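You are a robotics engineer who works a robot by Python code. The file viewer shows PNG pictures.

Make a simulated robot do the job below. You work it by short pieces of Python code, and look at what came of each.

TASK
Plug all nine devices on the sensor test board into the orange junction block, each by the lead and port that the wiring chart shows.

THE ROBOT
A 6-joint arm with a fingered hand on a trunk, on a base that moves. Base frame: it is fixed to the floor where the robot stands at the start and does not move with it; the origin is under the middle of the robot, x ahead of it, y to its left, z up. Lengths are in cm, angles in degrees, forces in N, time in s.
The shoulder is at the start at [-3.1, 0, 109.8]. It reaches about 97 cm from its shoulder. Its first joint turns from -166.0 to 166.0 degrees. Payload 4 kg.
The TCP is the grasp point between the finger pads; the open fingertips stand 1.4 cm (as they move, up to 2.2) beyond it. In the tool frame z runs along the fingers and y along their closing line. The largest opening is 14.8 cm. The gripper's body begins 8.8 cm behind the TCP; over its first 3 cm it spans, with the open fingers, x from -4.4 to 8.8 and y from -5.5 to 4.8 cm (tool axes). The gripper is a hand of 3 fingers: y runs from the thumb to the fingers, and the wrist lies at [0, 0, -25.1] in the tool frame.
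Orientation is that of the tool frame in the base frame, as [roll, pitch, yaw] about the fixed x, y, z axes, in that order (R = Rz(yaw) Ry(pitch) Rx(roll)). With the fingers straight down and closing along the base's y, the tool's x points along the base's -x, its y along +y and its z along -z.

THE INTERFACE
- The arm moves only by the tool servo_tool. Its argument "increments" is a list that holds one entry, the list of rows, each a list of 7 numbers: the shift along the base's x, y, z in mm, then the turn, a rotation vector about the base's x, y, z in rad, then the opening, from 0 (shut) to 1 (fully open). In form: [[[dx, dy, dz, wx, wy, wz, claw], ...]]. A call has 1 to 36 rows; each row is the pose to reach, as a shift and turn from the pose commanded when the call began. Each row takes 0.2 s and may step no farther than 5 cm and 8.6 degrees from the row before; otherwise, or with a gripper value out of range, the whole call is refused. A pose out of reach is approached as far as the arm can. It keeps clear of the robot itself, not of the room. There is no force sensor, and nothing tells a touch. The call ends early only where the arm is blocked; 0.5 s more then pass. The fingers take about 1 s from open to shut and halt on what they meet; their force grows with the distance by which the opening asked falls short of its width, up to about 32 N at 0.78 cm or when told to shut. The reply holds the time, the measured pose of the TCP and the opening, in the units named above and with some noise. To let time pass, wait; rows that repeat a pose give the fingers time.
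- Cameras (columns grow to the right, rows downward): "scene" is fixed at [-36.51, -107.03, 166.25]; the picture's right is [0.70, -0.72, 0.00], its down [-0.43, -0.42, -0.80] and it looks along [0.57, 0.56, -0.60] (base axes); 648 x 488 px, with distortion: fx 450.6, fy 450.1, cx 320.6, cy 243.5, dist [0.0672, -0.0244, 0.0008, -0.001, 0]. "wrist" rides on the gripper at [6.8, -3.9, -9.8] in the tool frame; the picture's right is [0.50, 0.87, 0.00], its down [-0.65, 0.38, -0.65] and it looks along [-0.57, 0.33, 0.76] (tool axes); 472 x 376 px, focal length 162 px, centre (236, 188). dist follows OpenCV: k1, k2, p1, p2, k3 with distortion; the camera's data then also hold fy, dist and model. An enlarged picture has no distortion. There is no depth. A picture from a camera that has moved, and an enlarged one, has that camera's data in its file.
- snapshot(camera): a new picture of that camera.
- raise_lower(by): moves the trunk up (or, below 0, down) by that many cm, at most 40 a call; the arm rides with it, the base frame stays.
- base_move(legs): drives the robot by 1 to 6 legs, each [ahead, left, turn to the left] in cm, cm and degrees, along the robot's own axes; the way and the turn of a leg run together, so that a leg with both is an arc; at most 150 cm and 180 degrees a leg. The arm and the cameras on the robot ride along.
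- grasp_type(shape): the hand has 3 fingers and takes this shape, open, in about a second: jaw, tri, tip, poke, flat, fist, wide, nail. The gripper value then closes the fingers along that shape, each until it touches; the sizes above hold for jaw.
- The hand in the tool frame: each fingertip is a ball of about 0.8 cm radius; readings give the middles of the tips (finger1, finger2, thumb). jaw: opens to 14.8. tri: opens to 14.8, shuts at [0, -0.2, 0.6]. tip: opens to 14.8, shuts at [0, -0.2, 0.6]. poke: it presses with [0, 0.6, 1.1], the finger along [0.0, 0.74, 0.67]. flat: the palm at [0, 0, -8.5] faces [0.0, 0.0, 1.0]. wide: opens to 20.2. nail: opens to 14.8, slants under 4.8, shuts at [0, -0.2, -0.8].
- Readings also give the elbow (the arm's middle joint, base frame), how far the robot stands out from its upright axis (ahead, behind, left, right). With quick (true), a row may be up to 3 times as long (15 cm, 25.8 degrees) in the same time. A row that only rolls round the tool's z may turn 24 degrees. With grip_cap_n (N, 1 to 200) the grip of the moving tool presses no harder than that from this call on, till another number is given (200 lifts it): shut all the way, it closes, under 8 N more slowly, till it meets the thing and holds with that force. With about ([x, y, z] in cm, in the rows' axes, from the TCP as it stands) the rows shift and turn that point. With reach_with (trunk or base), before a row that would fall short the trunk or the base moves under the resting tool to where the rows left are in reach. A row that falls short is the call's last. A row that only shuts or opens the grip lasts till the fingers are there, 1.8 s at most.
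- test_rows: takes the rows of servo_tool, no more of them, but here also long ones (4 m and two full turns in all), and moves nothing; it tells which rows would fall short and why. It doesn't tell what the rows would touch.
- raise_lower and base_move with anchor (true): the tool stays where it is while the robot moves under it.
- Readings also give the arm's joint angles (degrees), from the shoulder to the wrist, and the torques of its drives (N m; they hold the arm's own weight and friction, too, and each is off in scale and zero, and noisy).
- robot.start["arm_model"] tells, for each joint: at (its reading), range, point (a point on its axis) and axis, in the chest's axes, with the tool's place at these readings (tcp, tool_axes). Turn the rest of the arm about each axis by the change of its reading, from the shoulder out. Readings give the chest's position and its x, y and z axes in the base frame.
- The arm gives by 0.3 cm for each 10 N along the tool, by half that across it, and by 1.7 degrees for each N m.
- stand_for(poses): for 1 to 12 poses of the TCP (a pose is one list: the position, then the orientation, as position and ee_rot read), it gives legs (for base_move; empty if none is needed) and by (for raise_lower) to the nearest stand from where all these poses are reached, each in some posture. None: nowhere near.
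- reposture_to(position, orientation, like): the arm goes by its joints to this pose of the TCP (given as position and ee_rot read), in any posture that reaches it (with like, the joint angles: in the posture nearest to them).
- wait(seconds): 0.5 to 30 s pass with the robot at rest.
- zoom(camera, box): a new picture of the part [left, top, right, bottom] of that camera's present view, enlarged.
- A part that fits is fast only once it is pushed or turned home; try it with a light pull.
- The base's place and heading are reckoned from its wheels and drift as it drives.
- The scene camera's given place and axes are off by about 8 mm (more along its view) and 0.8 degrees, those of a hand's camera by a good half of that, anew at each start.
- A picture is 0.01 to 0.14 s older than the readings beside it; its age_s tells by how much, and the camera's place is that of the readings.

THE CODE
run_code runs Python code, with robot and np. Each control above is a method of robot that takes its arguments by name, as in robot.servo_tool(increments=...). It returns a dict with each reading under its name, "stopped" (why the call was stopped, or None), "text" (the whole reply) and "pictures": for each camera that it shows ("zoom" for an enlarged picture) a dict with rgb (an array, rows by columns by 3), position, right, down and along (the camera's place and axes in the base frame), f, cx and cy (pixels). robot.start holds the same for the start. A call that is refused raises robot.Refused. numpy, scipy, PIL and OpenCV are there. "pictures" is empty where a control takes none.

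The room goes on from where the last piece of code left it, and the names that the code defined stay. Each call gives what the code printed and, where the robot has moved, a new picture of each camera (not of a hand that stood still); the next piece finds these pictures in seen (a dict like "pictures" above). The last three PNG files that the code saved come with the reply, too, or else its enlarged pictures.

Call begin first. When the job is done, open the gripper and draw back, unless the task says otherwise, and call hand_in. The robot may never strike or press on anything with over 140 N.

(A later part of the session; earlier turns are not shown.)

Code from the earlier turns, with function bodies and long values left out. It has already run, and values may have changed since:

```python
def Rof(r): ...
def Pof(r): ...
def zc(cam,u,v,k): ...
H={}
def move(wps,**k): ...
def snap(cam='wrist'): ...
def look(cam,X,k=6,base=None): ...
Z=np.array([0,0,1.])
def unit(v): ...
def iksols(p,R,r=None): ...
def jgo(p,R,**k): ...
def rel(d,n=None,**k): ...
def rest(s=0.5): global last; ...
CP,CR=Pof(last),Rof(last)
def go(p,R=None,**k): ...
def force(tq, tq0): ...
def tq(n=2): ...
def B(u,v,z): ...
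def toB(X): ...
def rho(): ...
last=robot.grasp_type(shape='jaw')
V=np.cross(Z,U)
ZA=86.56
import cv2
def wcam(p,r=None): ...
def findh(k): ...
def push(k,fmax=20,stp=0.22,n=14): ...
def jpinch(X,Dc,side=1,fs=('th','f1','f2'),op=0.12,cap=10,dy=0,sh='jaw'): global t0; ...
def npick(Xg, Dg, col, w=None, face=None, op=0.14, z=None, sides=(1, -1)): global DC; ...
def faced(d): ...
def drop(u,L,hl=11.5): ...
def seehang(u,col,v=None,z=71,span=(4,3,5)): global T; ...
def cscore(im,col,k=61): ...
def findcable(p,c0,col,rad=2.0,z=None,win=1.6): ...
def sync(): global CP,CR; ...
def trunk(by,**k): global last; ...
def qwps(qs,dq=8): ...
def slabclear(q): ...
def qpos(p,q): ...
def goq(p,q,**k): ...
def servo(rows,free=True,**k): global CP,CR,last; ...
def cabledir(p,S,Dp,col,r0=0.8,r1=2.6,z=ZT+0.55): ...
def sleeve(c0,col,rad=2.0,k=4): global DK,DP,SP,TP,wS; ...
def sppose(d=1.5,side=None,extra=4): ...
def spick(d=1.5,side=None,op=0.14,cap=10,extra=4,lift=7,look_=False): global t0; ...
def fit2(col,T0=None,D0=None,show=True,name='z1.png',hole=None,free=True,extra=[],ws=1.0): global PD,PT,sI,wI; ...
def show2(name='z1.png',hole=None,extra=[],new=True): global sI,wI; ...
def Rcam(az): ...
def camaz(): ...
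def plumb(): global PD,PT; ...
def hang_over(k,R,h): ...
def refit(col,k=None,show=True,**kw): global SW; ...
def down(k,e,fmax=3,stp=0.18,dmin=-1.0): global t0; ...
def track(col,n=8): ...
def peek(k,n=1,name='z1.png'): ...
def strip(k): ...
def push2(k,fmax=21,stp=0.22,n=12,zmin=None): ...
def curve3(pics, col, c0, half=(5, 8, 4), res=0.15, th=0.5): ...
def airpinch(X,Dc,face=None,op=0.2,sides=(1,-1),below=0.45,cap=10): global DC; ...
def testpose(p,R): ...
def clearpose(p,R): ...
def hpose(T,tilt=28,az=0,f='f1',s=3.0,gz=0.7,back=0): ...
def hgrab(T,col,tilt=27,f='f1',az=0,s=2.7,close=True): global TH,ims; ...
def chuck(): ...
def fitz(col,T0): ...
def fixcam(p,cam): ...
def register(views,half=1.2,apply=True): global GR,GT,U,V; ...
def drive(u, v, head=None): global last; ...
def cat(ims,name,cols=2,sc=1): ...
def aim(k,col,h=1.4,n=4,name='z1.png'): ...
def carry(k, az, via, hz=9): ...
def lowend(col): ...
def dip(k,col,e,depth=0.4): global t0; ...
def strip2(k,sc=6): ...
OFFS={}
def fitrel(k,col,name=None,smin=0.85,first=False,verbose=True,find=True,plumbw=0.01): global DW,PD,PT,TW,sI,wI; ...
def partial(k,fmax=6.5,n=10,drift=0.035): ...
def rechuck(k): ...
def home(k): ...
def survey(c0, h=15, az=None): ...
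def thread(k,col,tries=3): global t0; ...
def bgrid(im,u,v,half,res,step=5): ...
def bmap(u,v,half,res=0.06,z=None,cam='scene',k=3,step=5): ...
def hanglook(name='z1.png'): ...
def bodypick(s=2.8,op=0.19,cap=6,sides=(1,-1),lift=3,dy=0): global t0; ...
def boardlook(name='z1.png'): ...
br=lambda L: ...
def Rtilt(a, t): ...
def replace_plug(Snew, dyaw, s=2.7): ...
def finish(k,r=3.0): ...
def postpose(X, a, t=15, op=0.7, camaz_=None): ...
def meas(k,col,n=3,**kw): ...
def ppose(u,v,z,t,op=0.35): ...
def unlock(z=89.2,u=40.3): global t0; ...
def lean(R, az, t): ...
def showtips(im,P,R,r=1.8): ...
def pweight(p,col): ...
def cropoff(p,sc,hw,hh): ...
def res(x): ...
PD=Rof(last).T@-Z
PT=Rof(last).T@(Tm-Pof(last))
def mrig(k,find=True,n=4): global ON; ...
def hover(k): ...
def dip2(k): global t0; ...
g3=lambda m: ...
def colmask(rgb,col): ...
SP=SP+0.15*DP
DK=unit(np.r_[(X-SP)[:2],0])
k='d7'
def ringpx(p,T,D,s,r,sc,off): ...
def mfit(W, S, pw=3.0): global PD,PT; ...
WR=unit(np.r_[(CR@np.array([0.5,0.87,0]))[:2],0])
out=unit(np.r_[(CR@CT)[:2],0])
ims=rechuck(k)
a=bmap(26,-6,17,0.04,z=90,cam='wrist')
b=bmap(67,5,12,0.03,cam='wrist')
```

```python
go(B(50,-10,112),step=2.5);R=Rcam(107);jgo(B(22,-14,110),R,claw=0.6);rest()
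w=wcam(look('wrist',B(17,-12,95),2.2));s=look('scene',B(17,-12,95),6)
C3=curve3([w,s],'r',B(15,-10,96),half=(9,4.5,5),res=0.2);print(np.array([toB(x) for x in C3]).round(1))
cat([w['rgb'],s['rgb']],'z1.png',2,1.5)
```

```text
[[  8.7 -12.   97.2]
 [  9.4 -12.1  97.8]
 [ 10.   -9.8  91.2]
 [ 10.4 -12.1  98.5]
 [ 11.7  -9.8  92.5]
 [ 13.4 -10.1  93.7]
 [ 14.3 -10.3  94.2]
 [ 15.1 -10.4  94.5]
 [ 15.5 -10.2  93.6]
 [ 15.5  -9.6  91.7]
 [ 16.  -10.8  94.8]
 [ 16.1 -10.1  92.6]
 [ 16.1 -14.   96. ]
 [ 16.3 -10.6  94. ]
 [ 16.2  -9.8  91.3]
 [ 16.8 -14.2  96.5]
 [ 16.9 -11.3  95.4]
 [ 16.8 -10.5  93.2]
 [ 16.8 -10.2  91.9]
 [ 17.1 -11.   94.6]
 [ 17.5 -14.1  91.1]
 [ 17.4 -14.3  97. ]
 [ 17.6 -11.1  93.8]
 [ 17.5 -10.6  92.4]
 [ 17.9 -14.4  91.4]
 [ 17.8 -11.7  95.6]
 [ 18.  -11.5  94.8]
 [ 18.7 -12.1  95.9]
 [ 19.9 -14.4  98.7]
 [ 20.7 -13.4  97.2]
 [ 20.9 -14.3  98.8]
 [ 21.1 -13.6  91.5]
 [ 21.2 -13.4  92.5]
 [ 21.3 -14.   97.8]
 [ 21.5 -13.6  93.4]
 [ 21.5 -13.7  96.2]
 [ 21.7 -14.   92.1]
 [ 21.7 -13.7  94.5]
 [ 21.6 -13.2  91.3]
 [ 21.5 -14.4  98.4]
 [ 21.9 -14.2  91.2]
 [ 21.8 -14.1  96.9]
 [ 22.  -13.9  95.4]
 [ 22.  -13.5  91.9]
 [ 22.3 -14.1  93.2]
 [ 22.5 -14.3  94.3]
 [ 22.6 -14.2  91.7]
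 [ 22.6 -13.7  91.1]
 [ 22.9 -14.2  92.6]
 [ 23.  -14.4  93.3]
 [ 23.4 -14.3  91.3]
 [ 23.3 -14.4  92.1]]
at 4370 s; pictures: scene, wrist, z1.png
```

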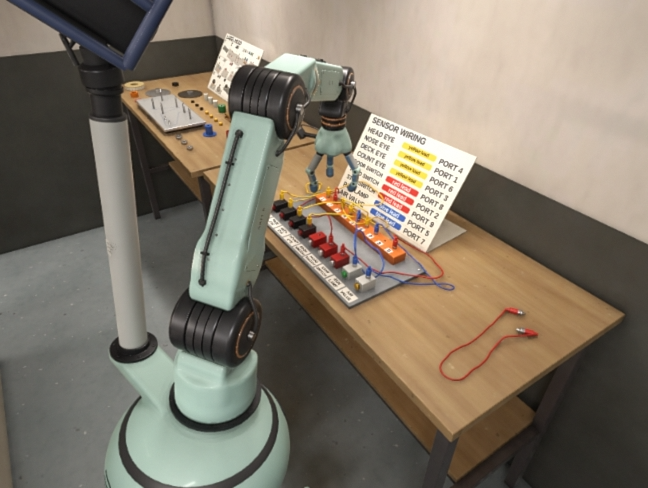

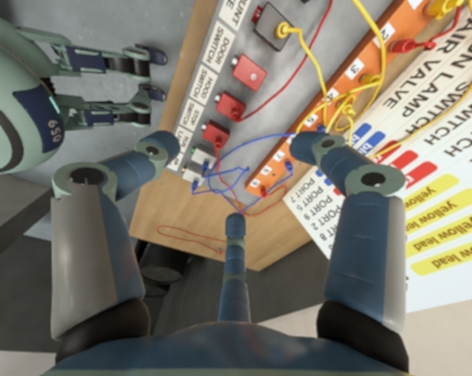

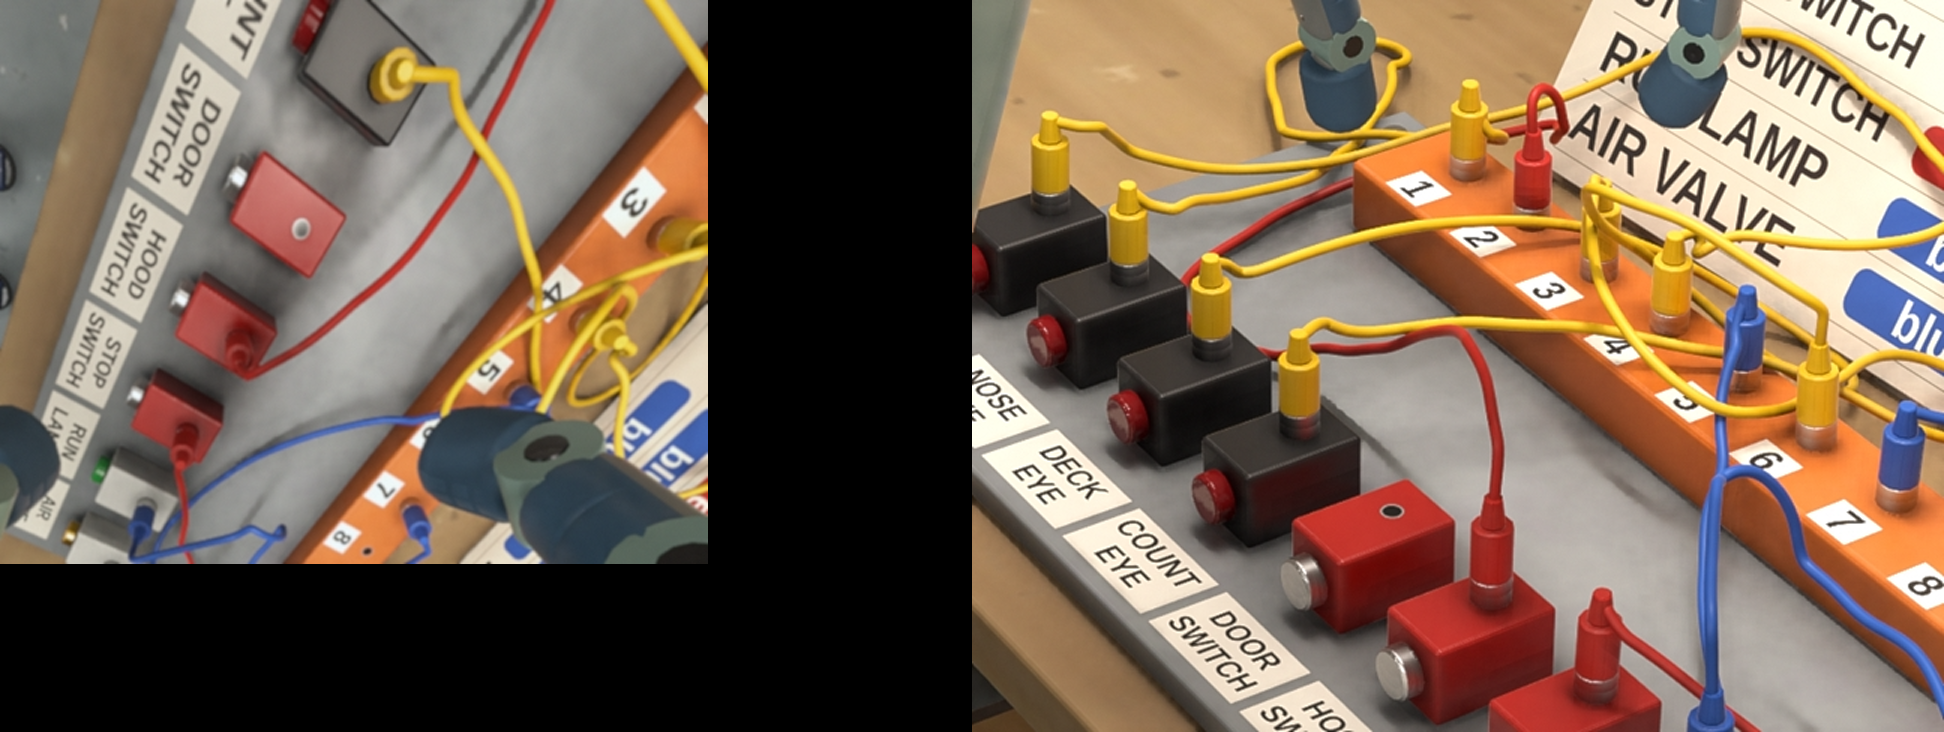

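```python
go(B(45,-8,112),step=2.5);survey(B(64,6,0),13);im=sleeve(B(66.3,11.7,0),'r');print(toB(SP))
X,Dc,sd=findcable(wS,SP+2.6*DK,'r',z=ZA-0.2,win=1.3);Dc*=np.sign(Dc@DK);print(toB(X),np.degrees(np.arctan2(Dc[1],Dc[0])),sd)
SP=SP+0.12*DP;DK=unit(np.r_[(X-SP)[:2],0]);print(np.degrees(np.arctan2(DK[1],DK[0])))
ims=[]
for side,ex in ((-1,4),(-1,-2)):
    P,R,ff=sppose(1.55,side,ex);print(side,ff,iksols(P,R),iksols(P+7*Z,R),toB(P));ims.append(showtips(im.copy(),P,R))
cat(ims,'z1.png',3,1.5)
```

```text
plug tip [ 58.13 -87.22  86.56] dir -67 fit 0.95 cable dir -174 score 0.76 bend -73
[64.38 10.04 86.56]
[65.1   7.55 86.36] 178.83216748027684 0.10401070731068415
-179.3705782953223
-1 f1 [ 23.66  56.15   0.    50.94   3.95  64.78 120.44] [ 24.04  51.52   0.    48.44   3.81  71.91 120.56] [64.56  8.51 86.11]
-1 f1 [ 23.65  56.19   0.    50.84   3.94  64.81 126.45] [ 24.03  51.56   0.    48.35   3.81  71.95 126.58] [64.55  8.54 86.11]
at 4376 s; pictures: scene, wrist, z1.png
```

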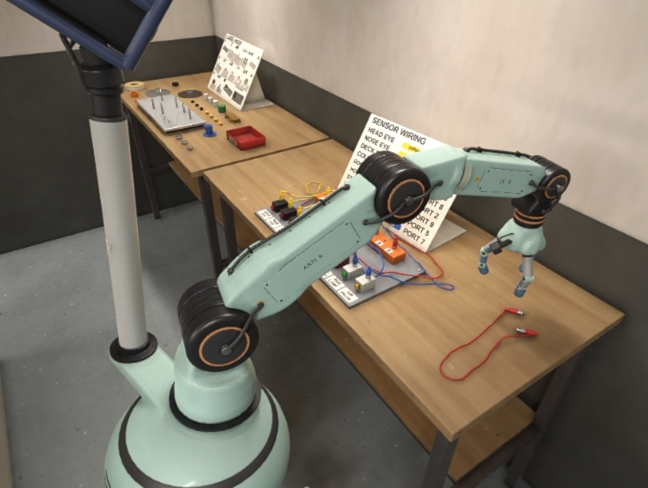

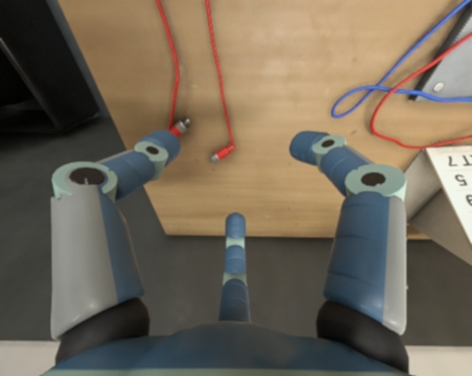

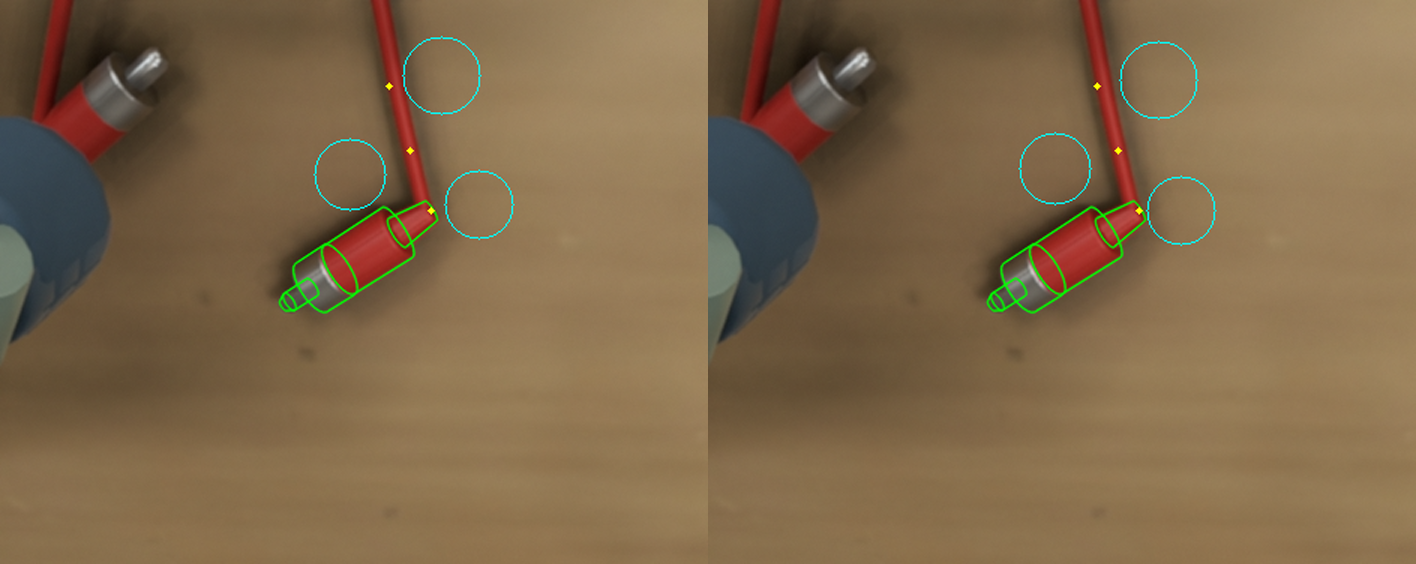

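```python
spick(1.5,-1,extra=1,lift=7);hanglook()
```

```text
spick f1 z 86.03 F 4.7 [1.11 1.09 0.97] [0.94 0.9  0.59] 0.0 [24.0, 52.0, 0.0, 48.2, 4.0, 71.6, 123.5]
at 4398 s; pictures: scene, wrist, z1.png
```

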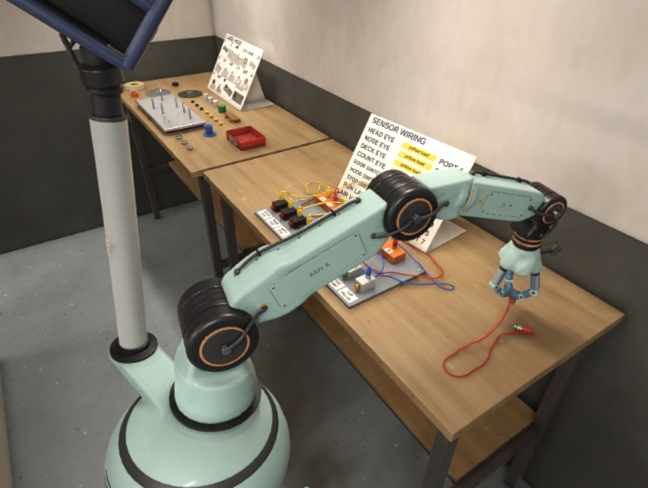

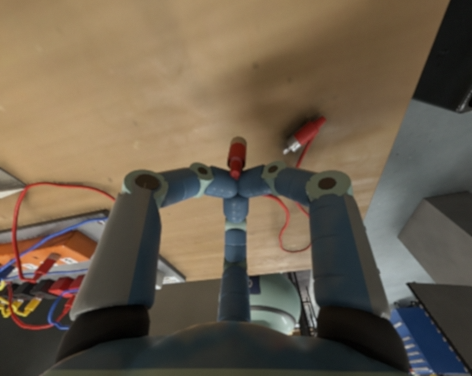

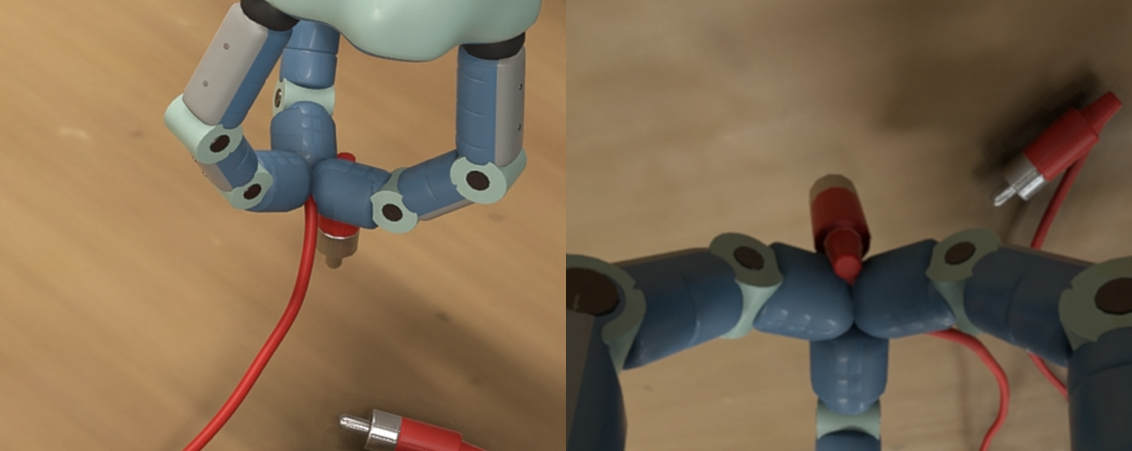

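```python
k='d5';SW=np.array([1.25,-0.85,-0.5]);R=Rcam(107);a0=camaz();d=(107-a0+180)%360-180;print(a0,d)
p0=CP.copy();p1=B(52,-5,102)
move([(p0+(p1-p0)*s,Rcam(a0+d*s)) for s in (0.25,0.5,0.75,1)]+[(B(43,-5,107),R),(B(30,-5,107),R)],step=1.2,astep=6);rest(1)
a=look('scene',B(50,-5,92),2.0)['rgb'];b=snap()['rgb'];cat([a,b],'z1.png',2,1.4);print(rho())
```

```text
-28.810223830641593 135.81022383064158
[0.96 0.89 0.59]
at 4413 s; pictures: scene, wrist, z1.png
```

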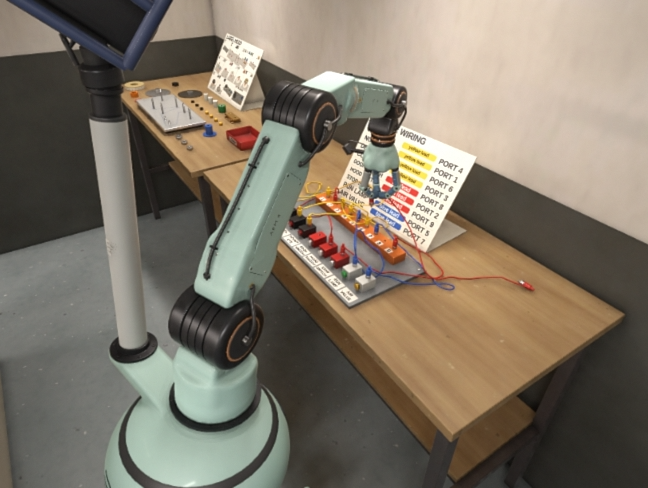

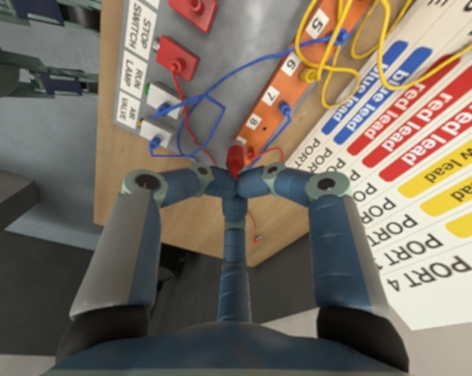

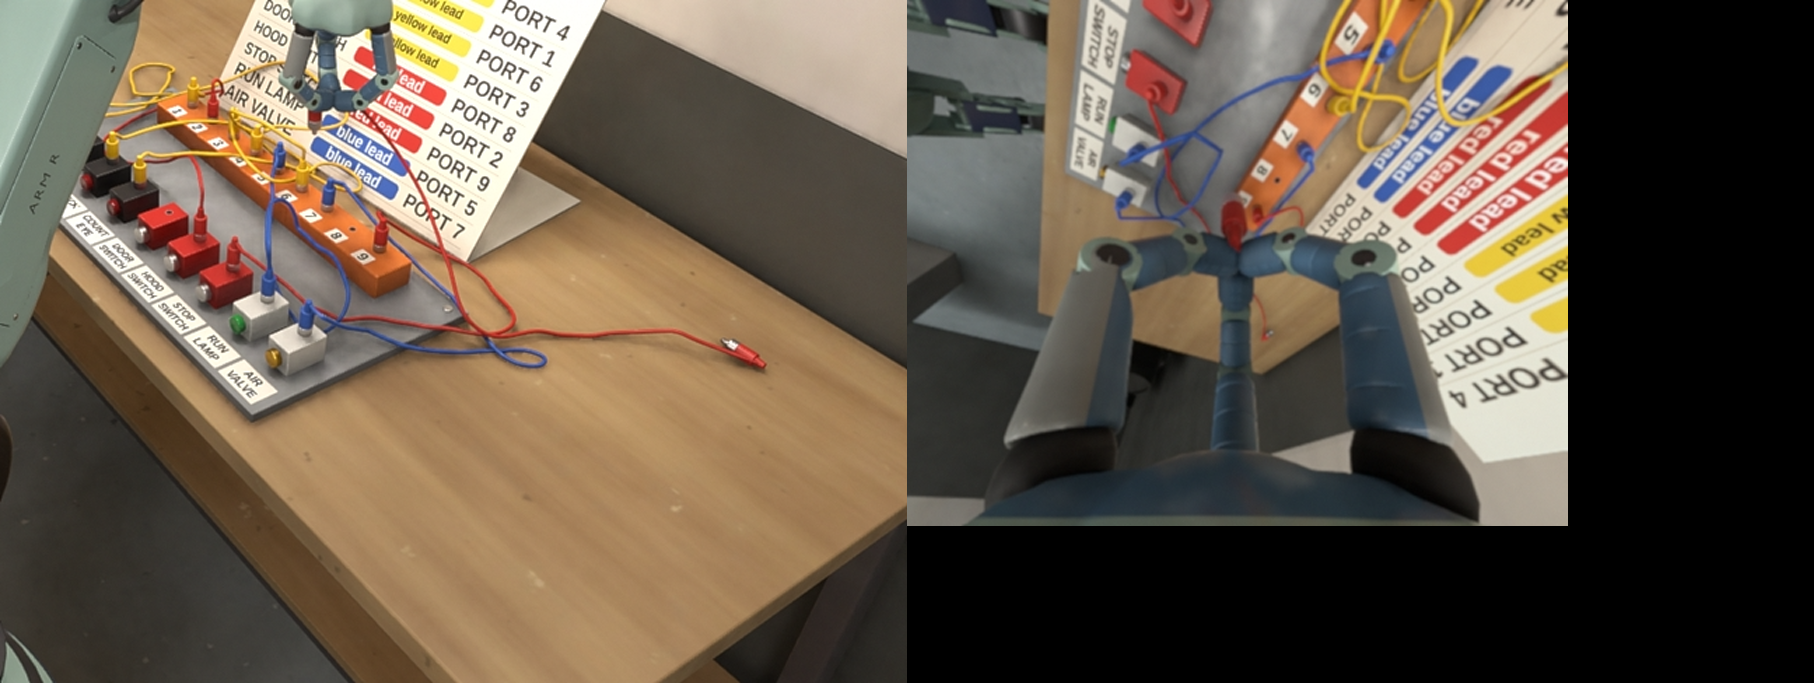

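```python
move([(B(22,-10,106),R),(hang_over(k,R,8)-2*V,R),(hang_over(k,R,3.5)-3.5*V,R)],step=1.0);go(hang_over(k,R,1.8)-3*V,R,step=0.4);go(hang_over(k,R,1.8),R,step=0.3);rest(5);plumb()
a=look('scene',B(42,-3,92),1.9)['rgb'];b=look('scene',H[k]+3*Z,6)['rgb'];cat([a,b],'z2.png',2,1.4);print(rho())
OFFS.pop((k,'w'),None);OFFS.pop((k,'s'),None)
e=meas(k,'r',first=True,plumbw=0.05);print(e,PT,PD,PT-4.7*PD,OFFS.get((k,'w')),OFFS.get((k,'s')),rho());show2('z1.png',H[k],[],False);
```

```text
[0.96 0.89 0.59]
  tip-hole U 0.03 V -0.01 z 1.90 sd 0.02 lean [-0.2  0.6]
[-0.02 -0.03  1.9 ] [ 1.31 -0.93  3.97] [0.01 0.01 1.  ] [ 1.27 -0.98 -0.73] [array([ 0.16, -0.12,  0.  ]), array([ 0.16, -0.12,  0.  ]), array([ 0.16, -0.12,  0.  ])] [array([-0.04,  0.02,  0.  ]), array([-0.04,  0.02,  0.  ]), array([-0.04,  0.02,  0.  ])] [0.96 0.89 0.59]
at 4431 s; pictures: scene, wrist, z2.png, z1.png
```

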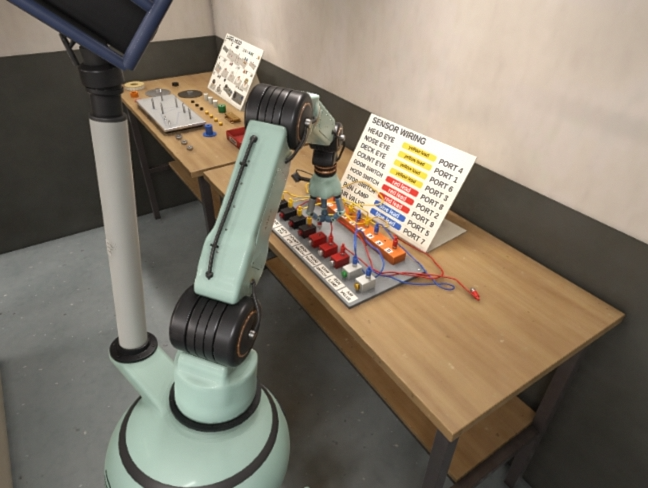

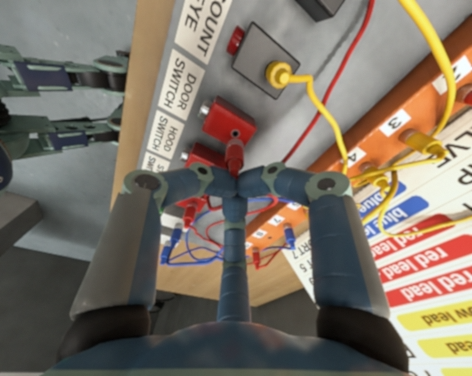

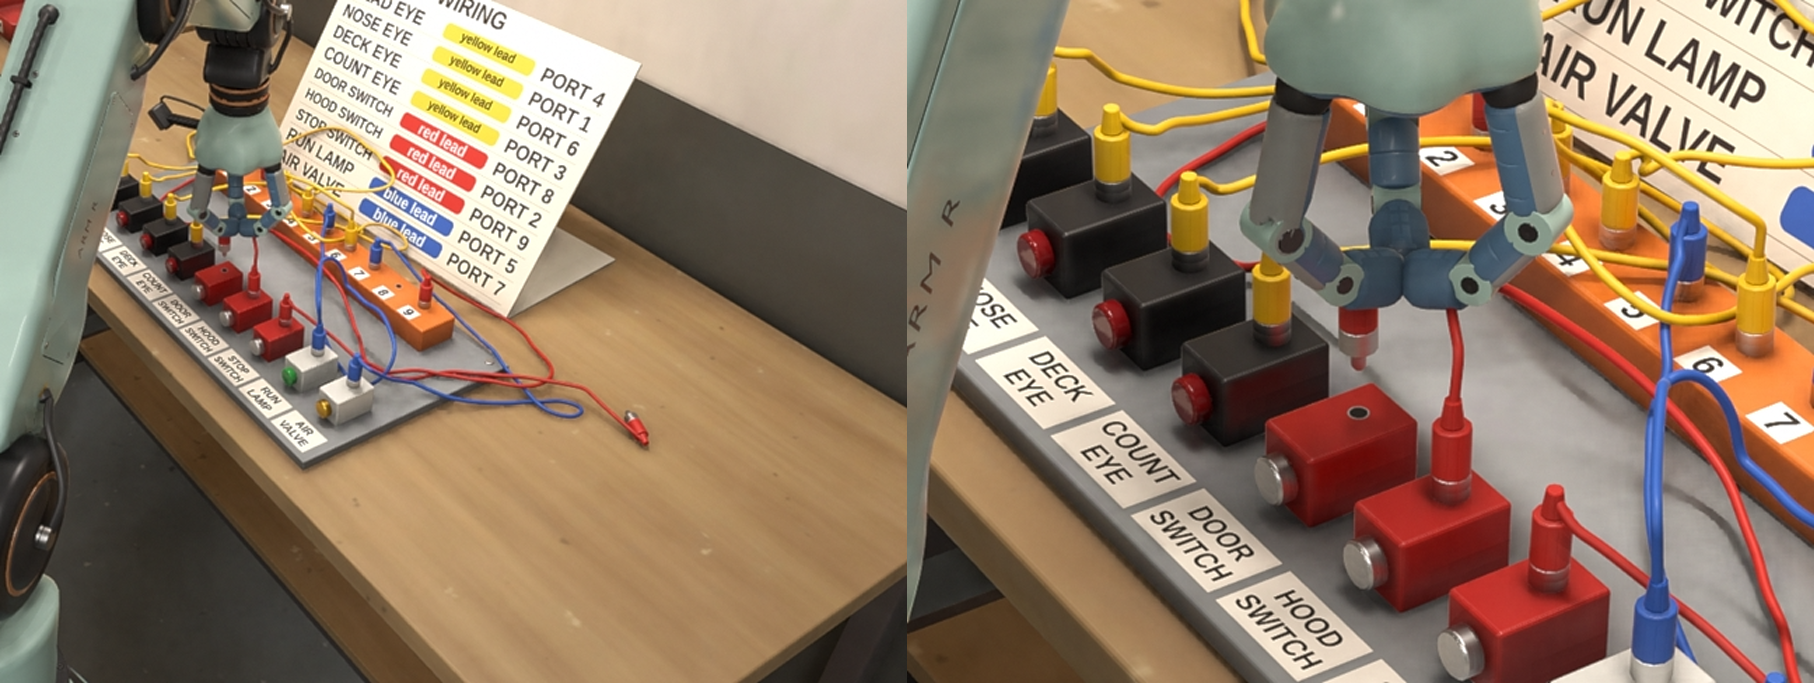

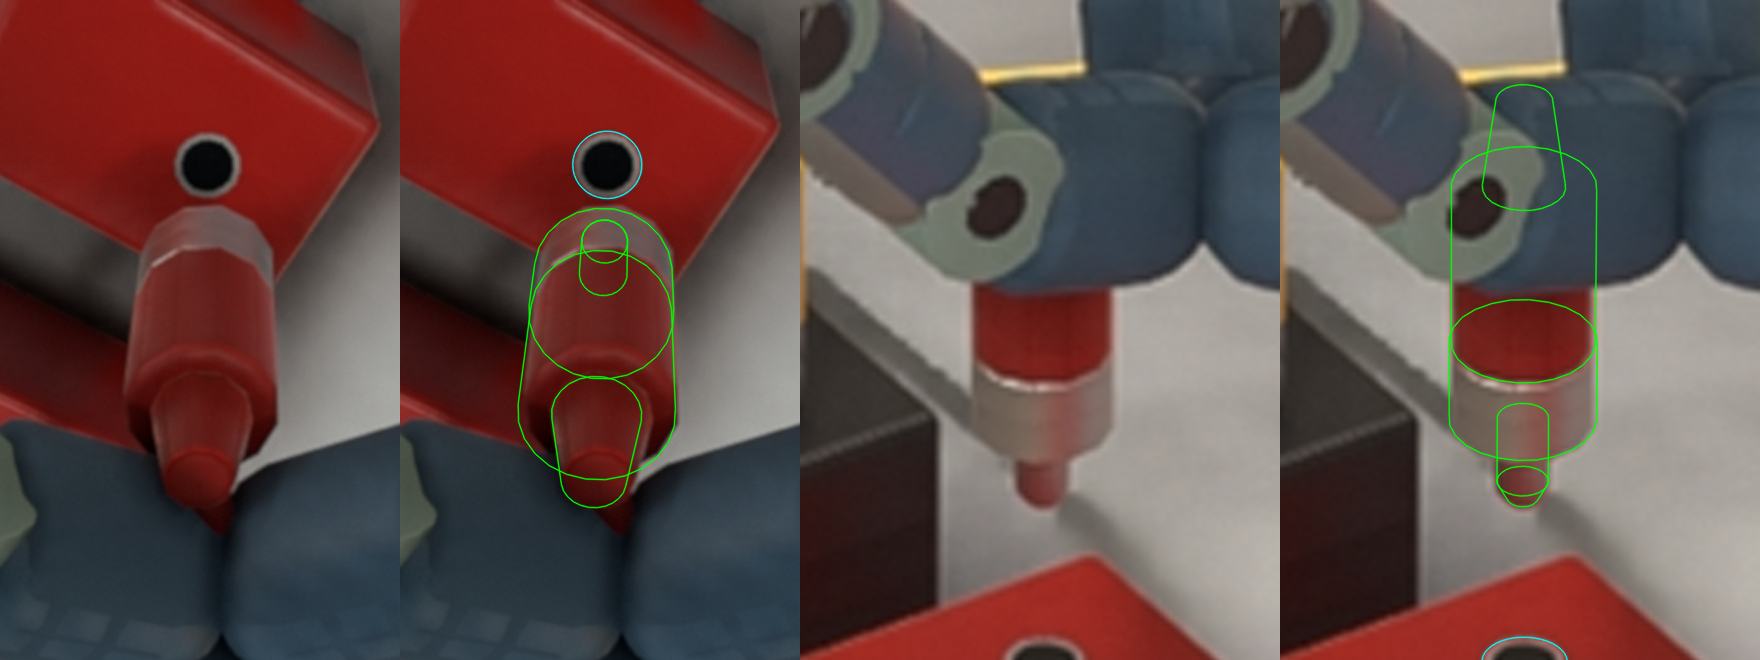

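```python
O0=np.mean(OFFS[(k,'w')],0);PT0=PT+Rof(last).T@(0.03*WR);ON=O0.copy();ims=hover(k);cat(ims,'z1.png',4,0.8);print(rho())
```

```text
tip-hole U -0.04 V -0.01 z 1.90 [ 0.16 -0.12  0.  ]
  tip-hole U -0.01 V 0.07 z 1.43 [ 0.14 -0.11  0.  ]
  tip-hole U -0.14 V -0.10 z 0.70 [ 0.14 -0.11  0.  ]
  tip-hole U 0.16 V 0.09 z 0.15 [ 0.14 -0.11  0.  ]
[0.96 0.89 0.59]
at 4456 s; pictures: scene, wrist, z1.png
```

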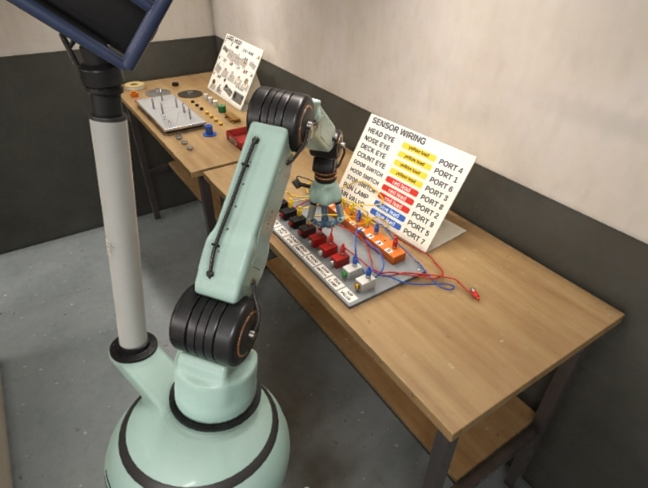

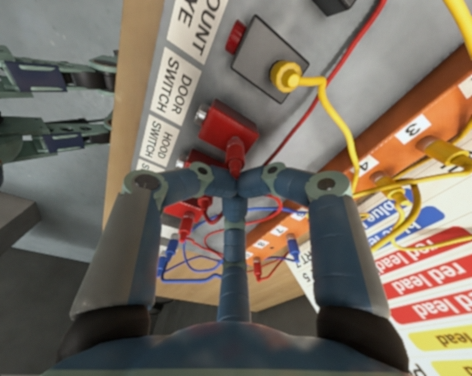

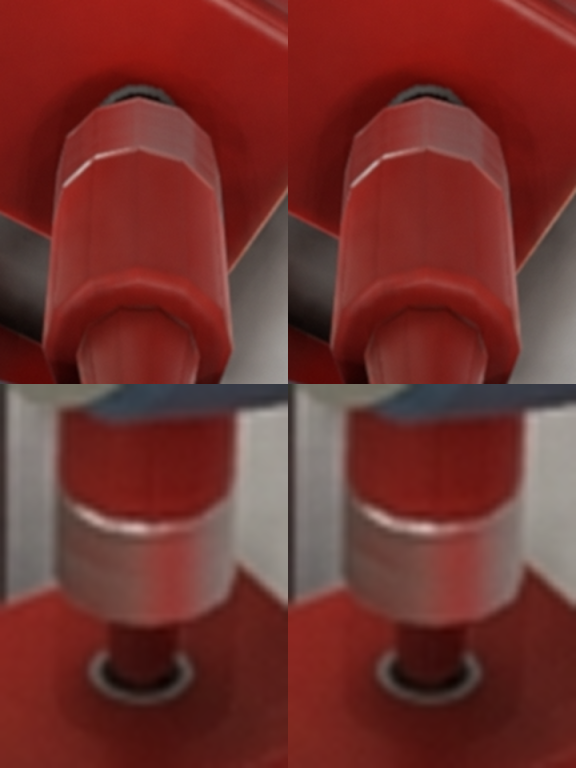

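```python
t0=tq(2);ims=[]
for i in range(2):
    rel([0,0,-0.17],n=3,free=False);rest(1);ims+=peek(k,1,None);print(Pof(last)+Rof(last)@PT0-H[k],force(tq(1),t0))
cat(ims,'z1.png',4,0.8)
```

```text
[-0.05 -0.09  0.09] [ 0.17 -0.07  0.01]
[ 0.06 -0.05 -0.1 ] [-0.01 -0.15  1.04]
at 4461 s; pictures: scene, wrist, z1.png
```

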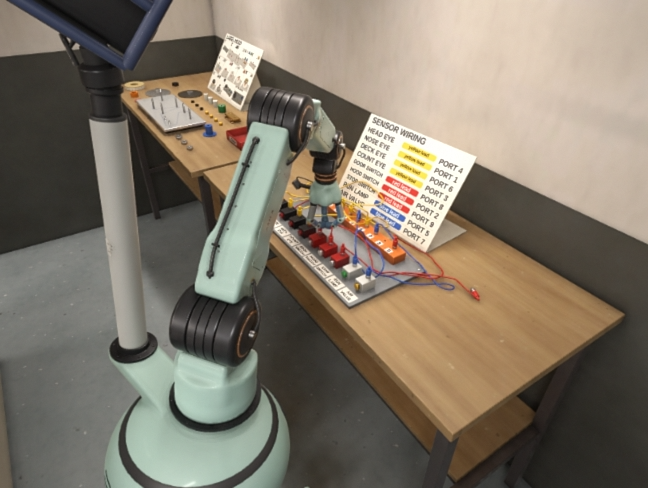

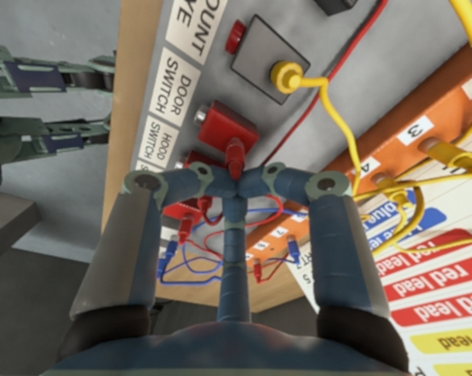

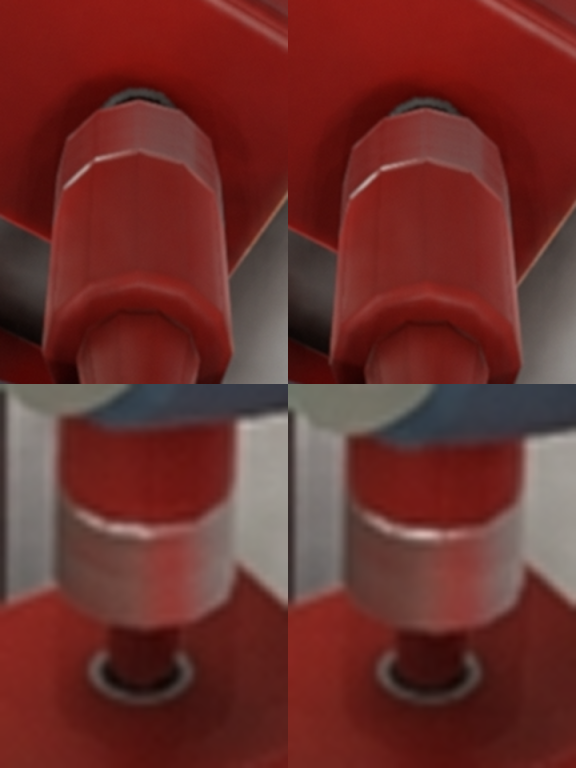

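```python
ims,F=partial(k,fmax=7.8,drift=0.03);cat(br(ims)+[cv2.resize(zc('wrist',236,170,5)['rgb'][:,120:352],(224,350))],'z1.png',8)
```

```text
partial 3.57/1.9 3.53/2.4 3.29/2.9 3.14/4.7 2.92/6.8 2.90/7.0 2.68/8.8 [0.81 0.89 0.63]
at 4468 s; pictures: scene, wrist, z1.png
```

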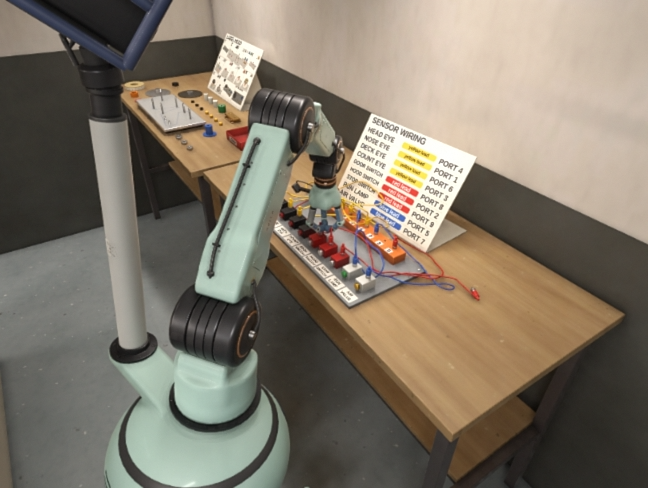

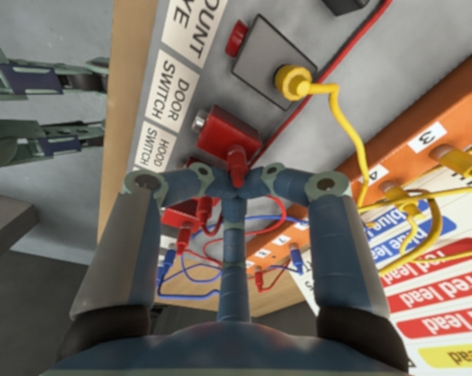

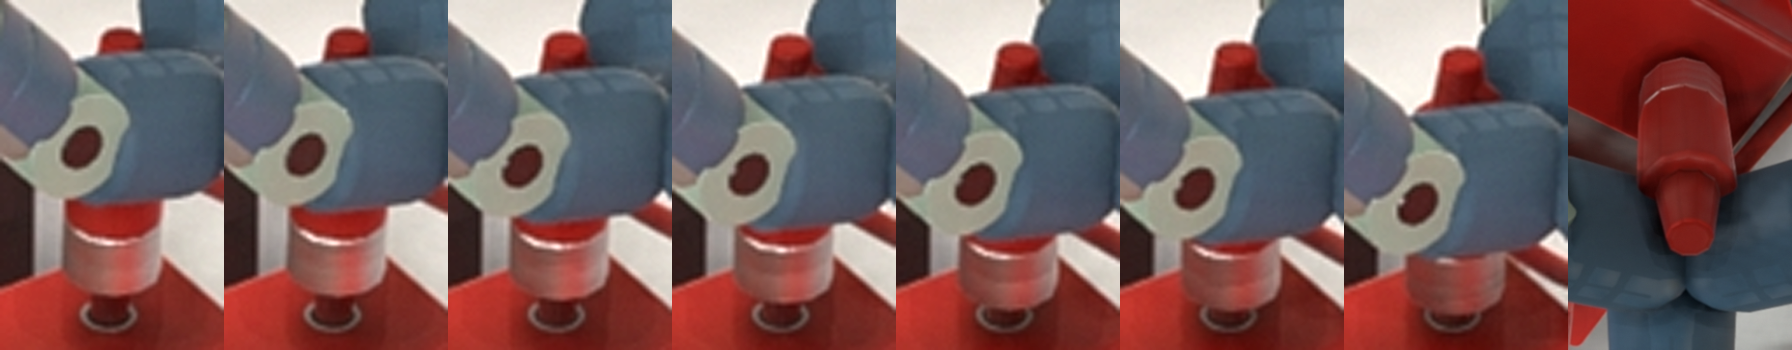

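```python
ims=[]
for i in range(2):
    rel(-0.06*WR+0.01*out-0.07*Z,free=False);F=force(tq(2),t0);print(Pof(last)[2]-H[k][2],F);ims+=[strip(k),cv2.resize(zc('wrist',236,170,5)['rgb'][:,120:352],(224,350))]
cat(br(ims),'z2.png',8)
ims=rechuck(k);cat(br(ims),'z1.png',2,1.5)
```

```text
2.6373653073260073 [ 1.03 -0.94  8.87]
2.6673653073260084 [ 1.04 -0.91  8.83]
at 4475 s; pictures: scene, wrist, z2.png, z1.png
```

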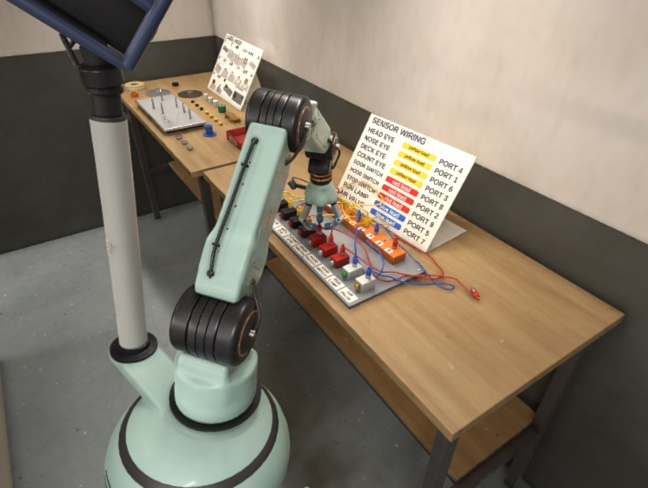

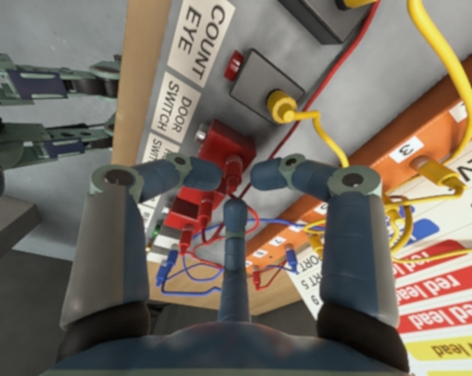

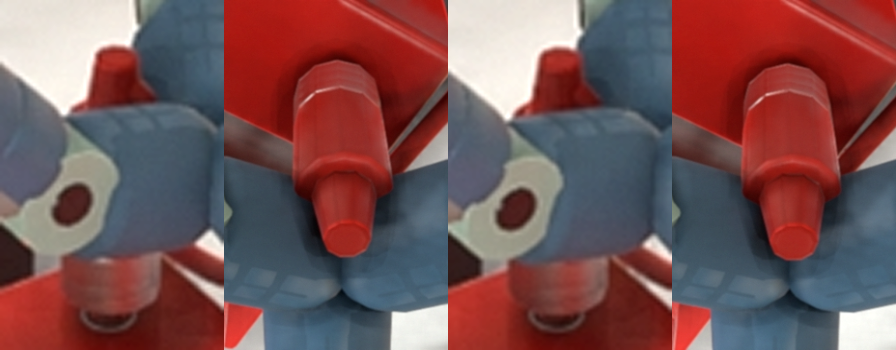

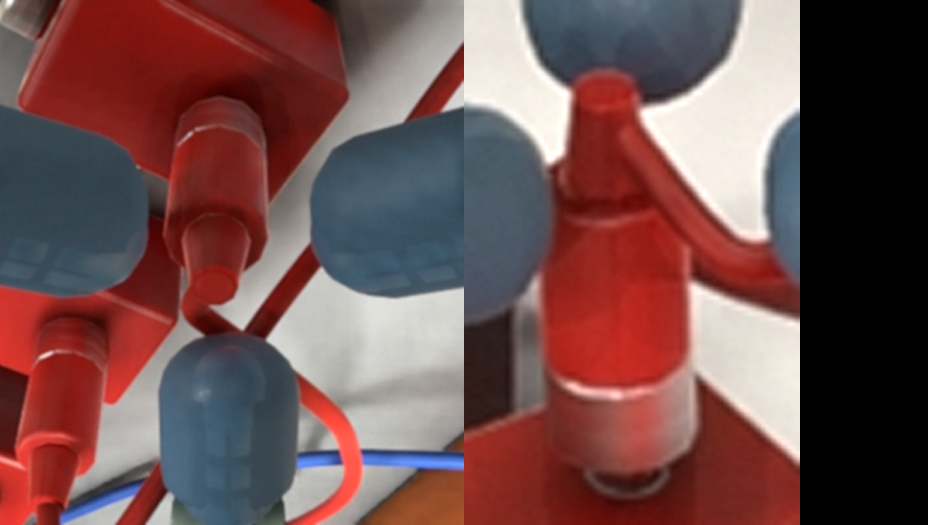

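```python
rel(-0.04*WR,free=False);rest();print(finish(k,2.6))
```

```text
chuck [1.2  0.83 1.06]
push2 3.33/5.4 3.32/8.3 3.05/9.1 2.82/9.3 2.79/14.4 2.75/17.2 2.88/21.3 [-1.14 -0.82 21.3 ] [1.18 0.92 1.12]
pull 92.91/14.4 92.72/6.0 92.74/4.0 92.89/0.6 92.91/-3.3 FAST
DONE d5 [ 0.05 -0.16  0.01]
True
at 4495 s; pictures: scene, wrist, z1.png
```

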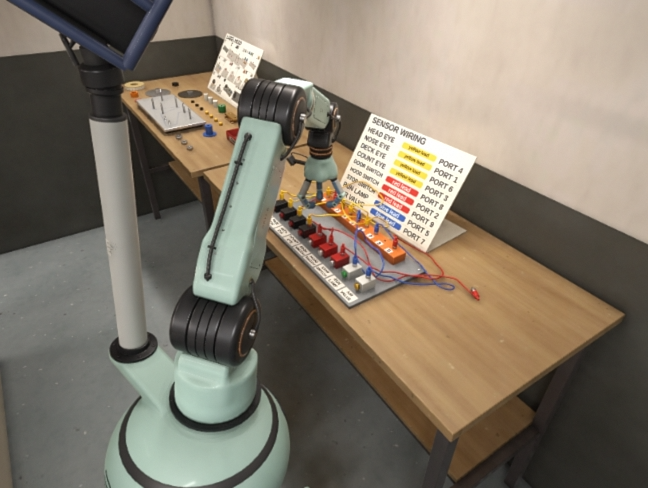

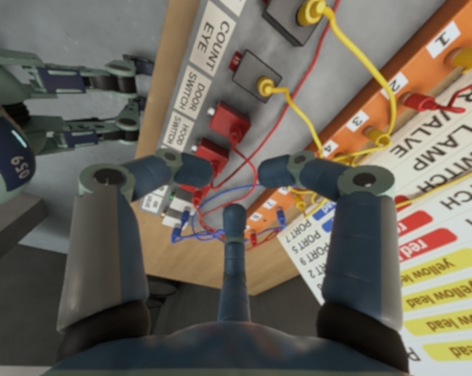

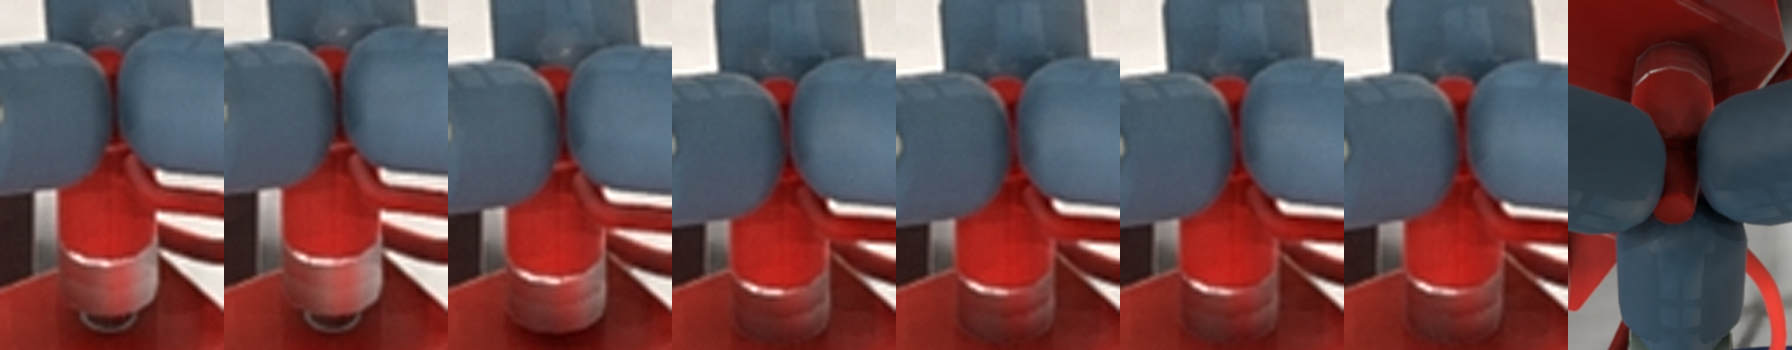

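```python
go(B(18,-14,112),step=1.5);go(B(45,-6,112),step=2.5);survey(B(54,4,0),14)
a=bmap(50,4,14,0.035,cam='wrist');b=look('scene',B(54,8,87),6)['rgb'];cat([a,b],'z1.png',2,1.0)
```

```text
at 4503 s; pictures: scene, wrist, z1.png
```

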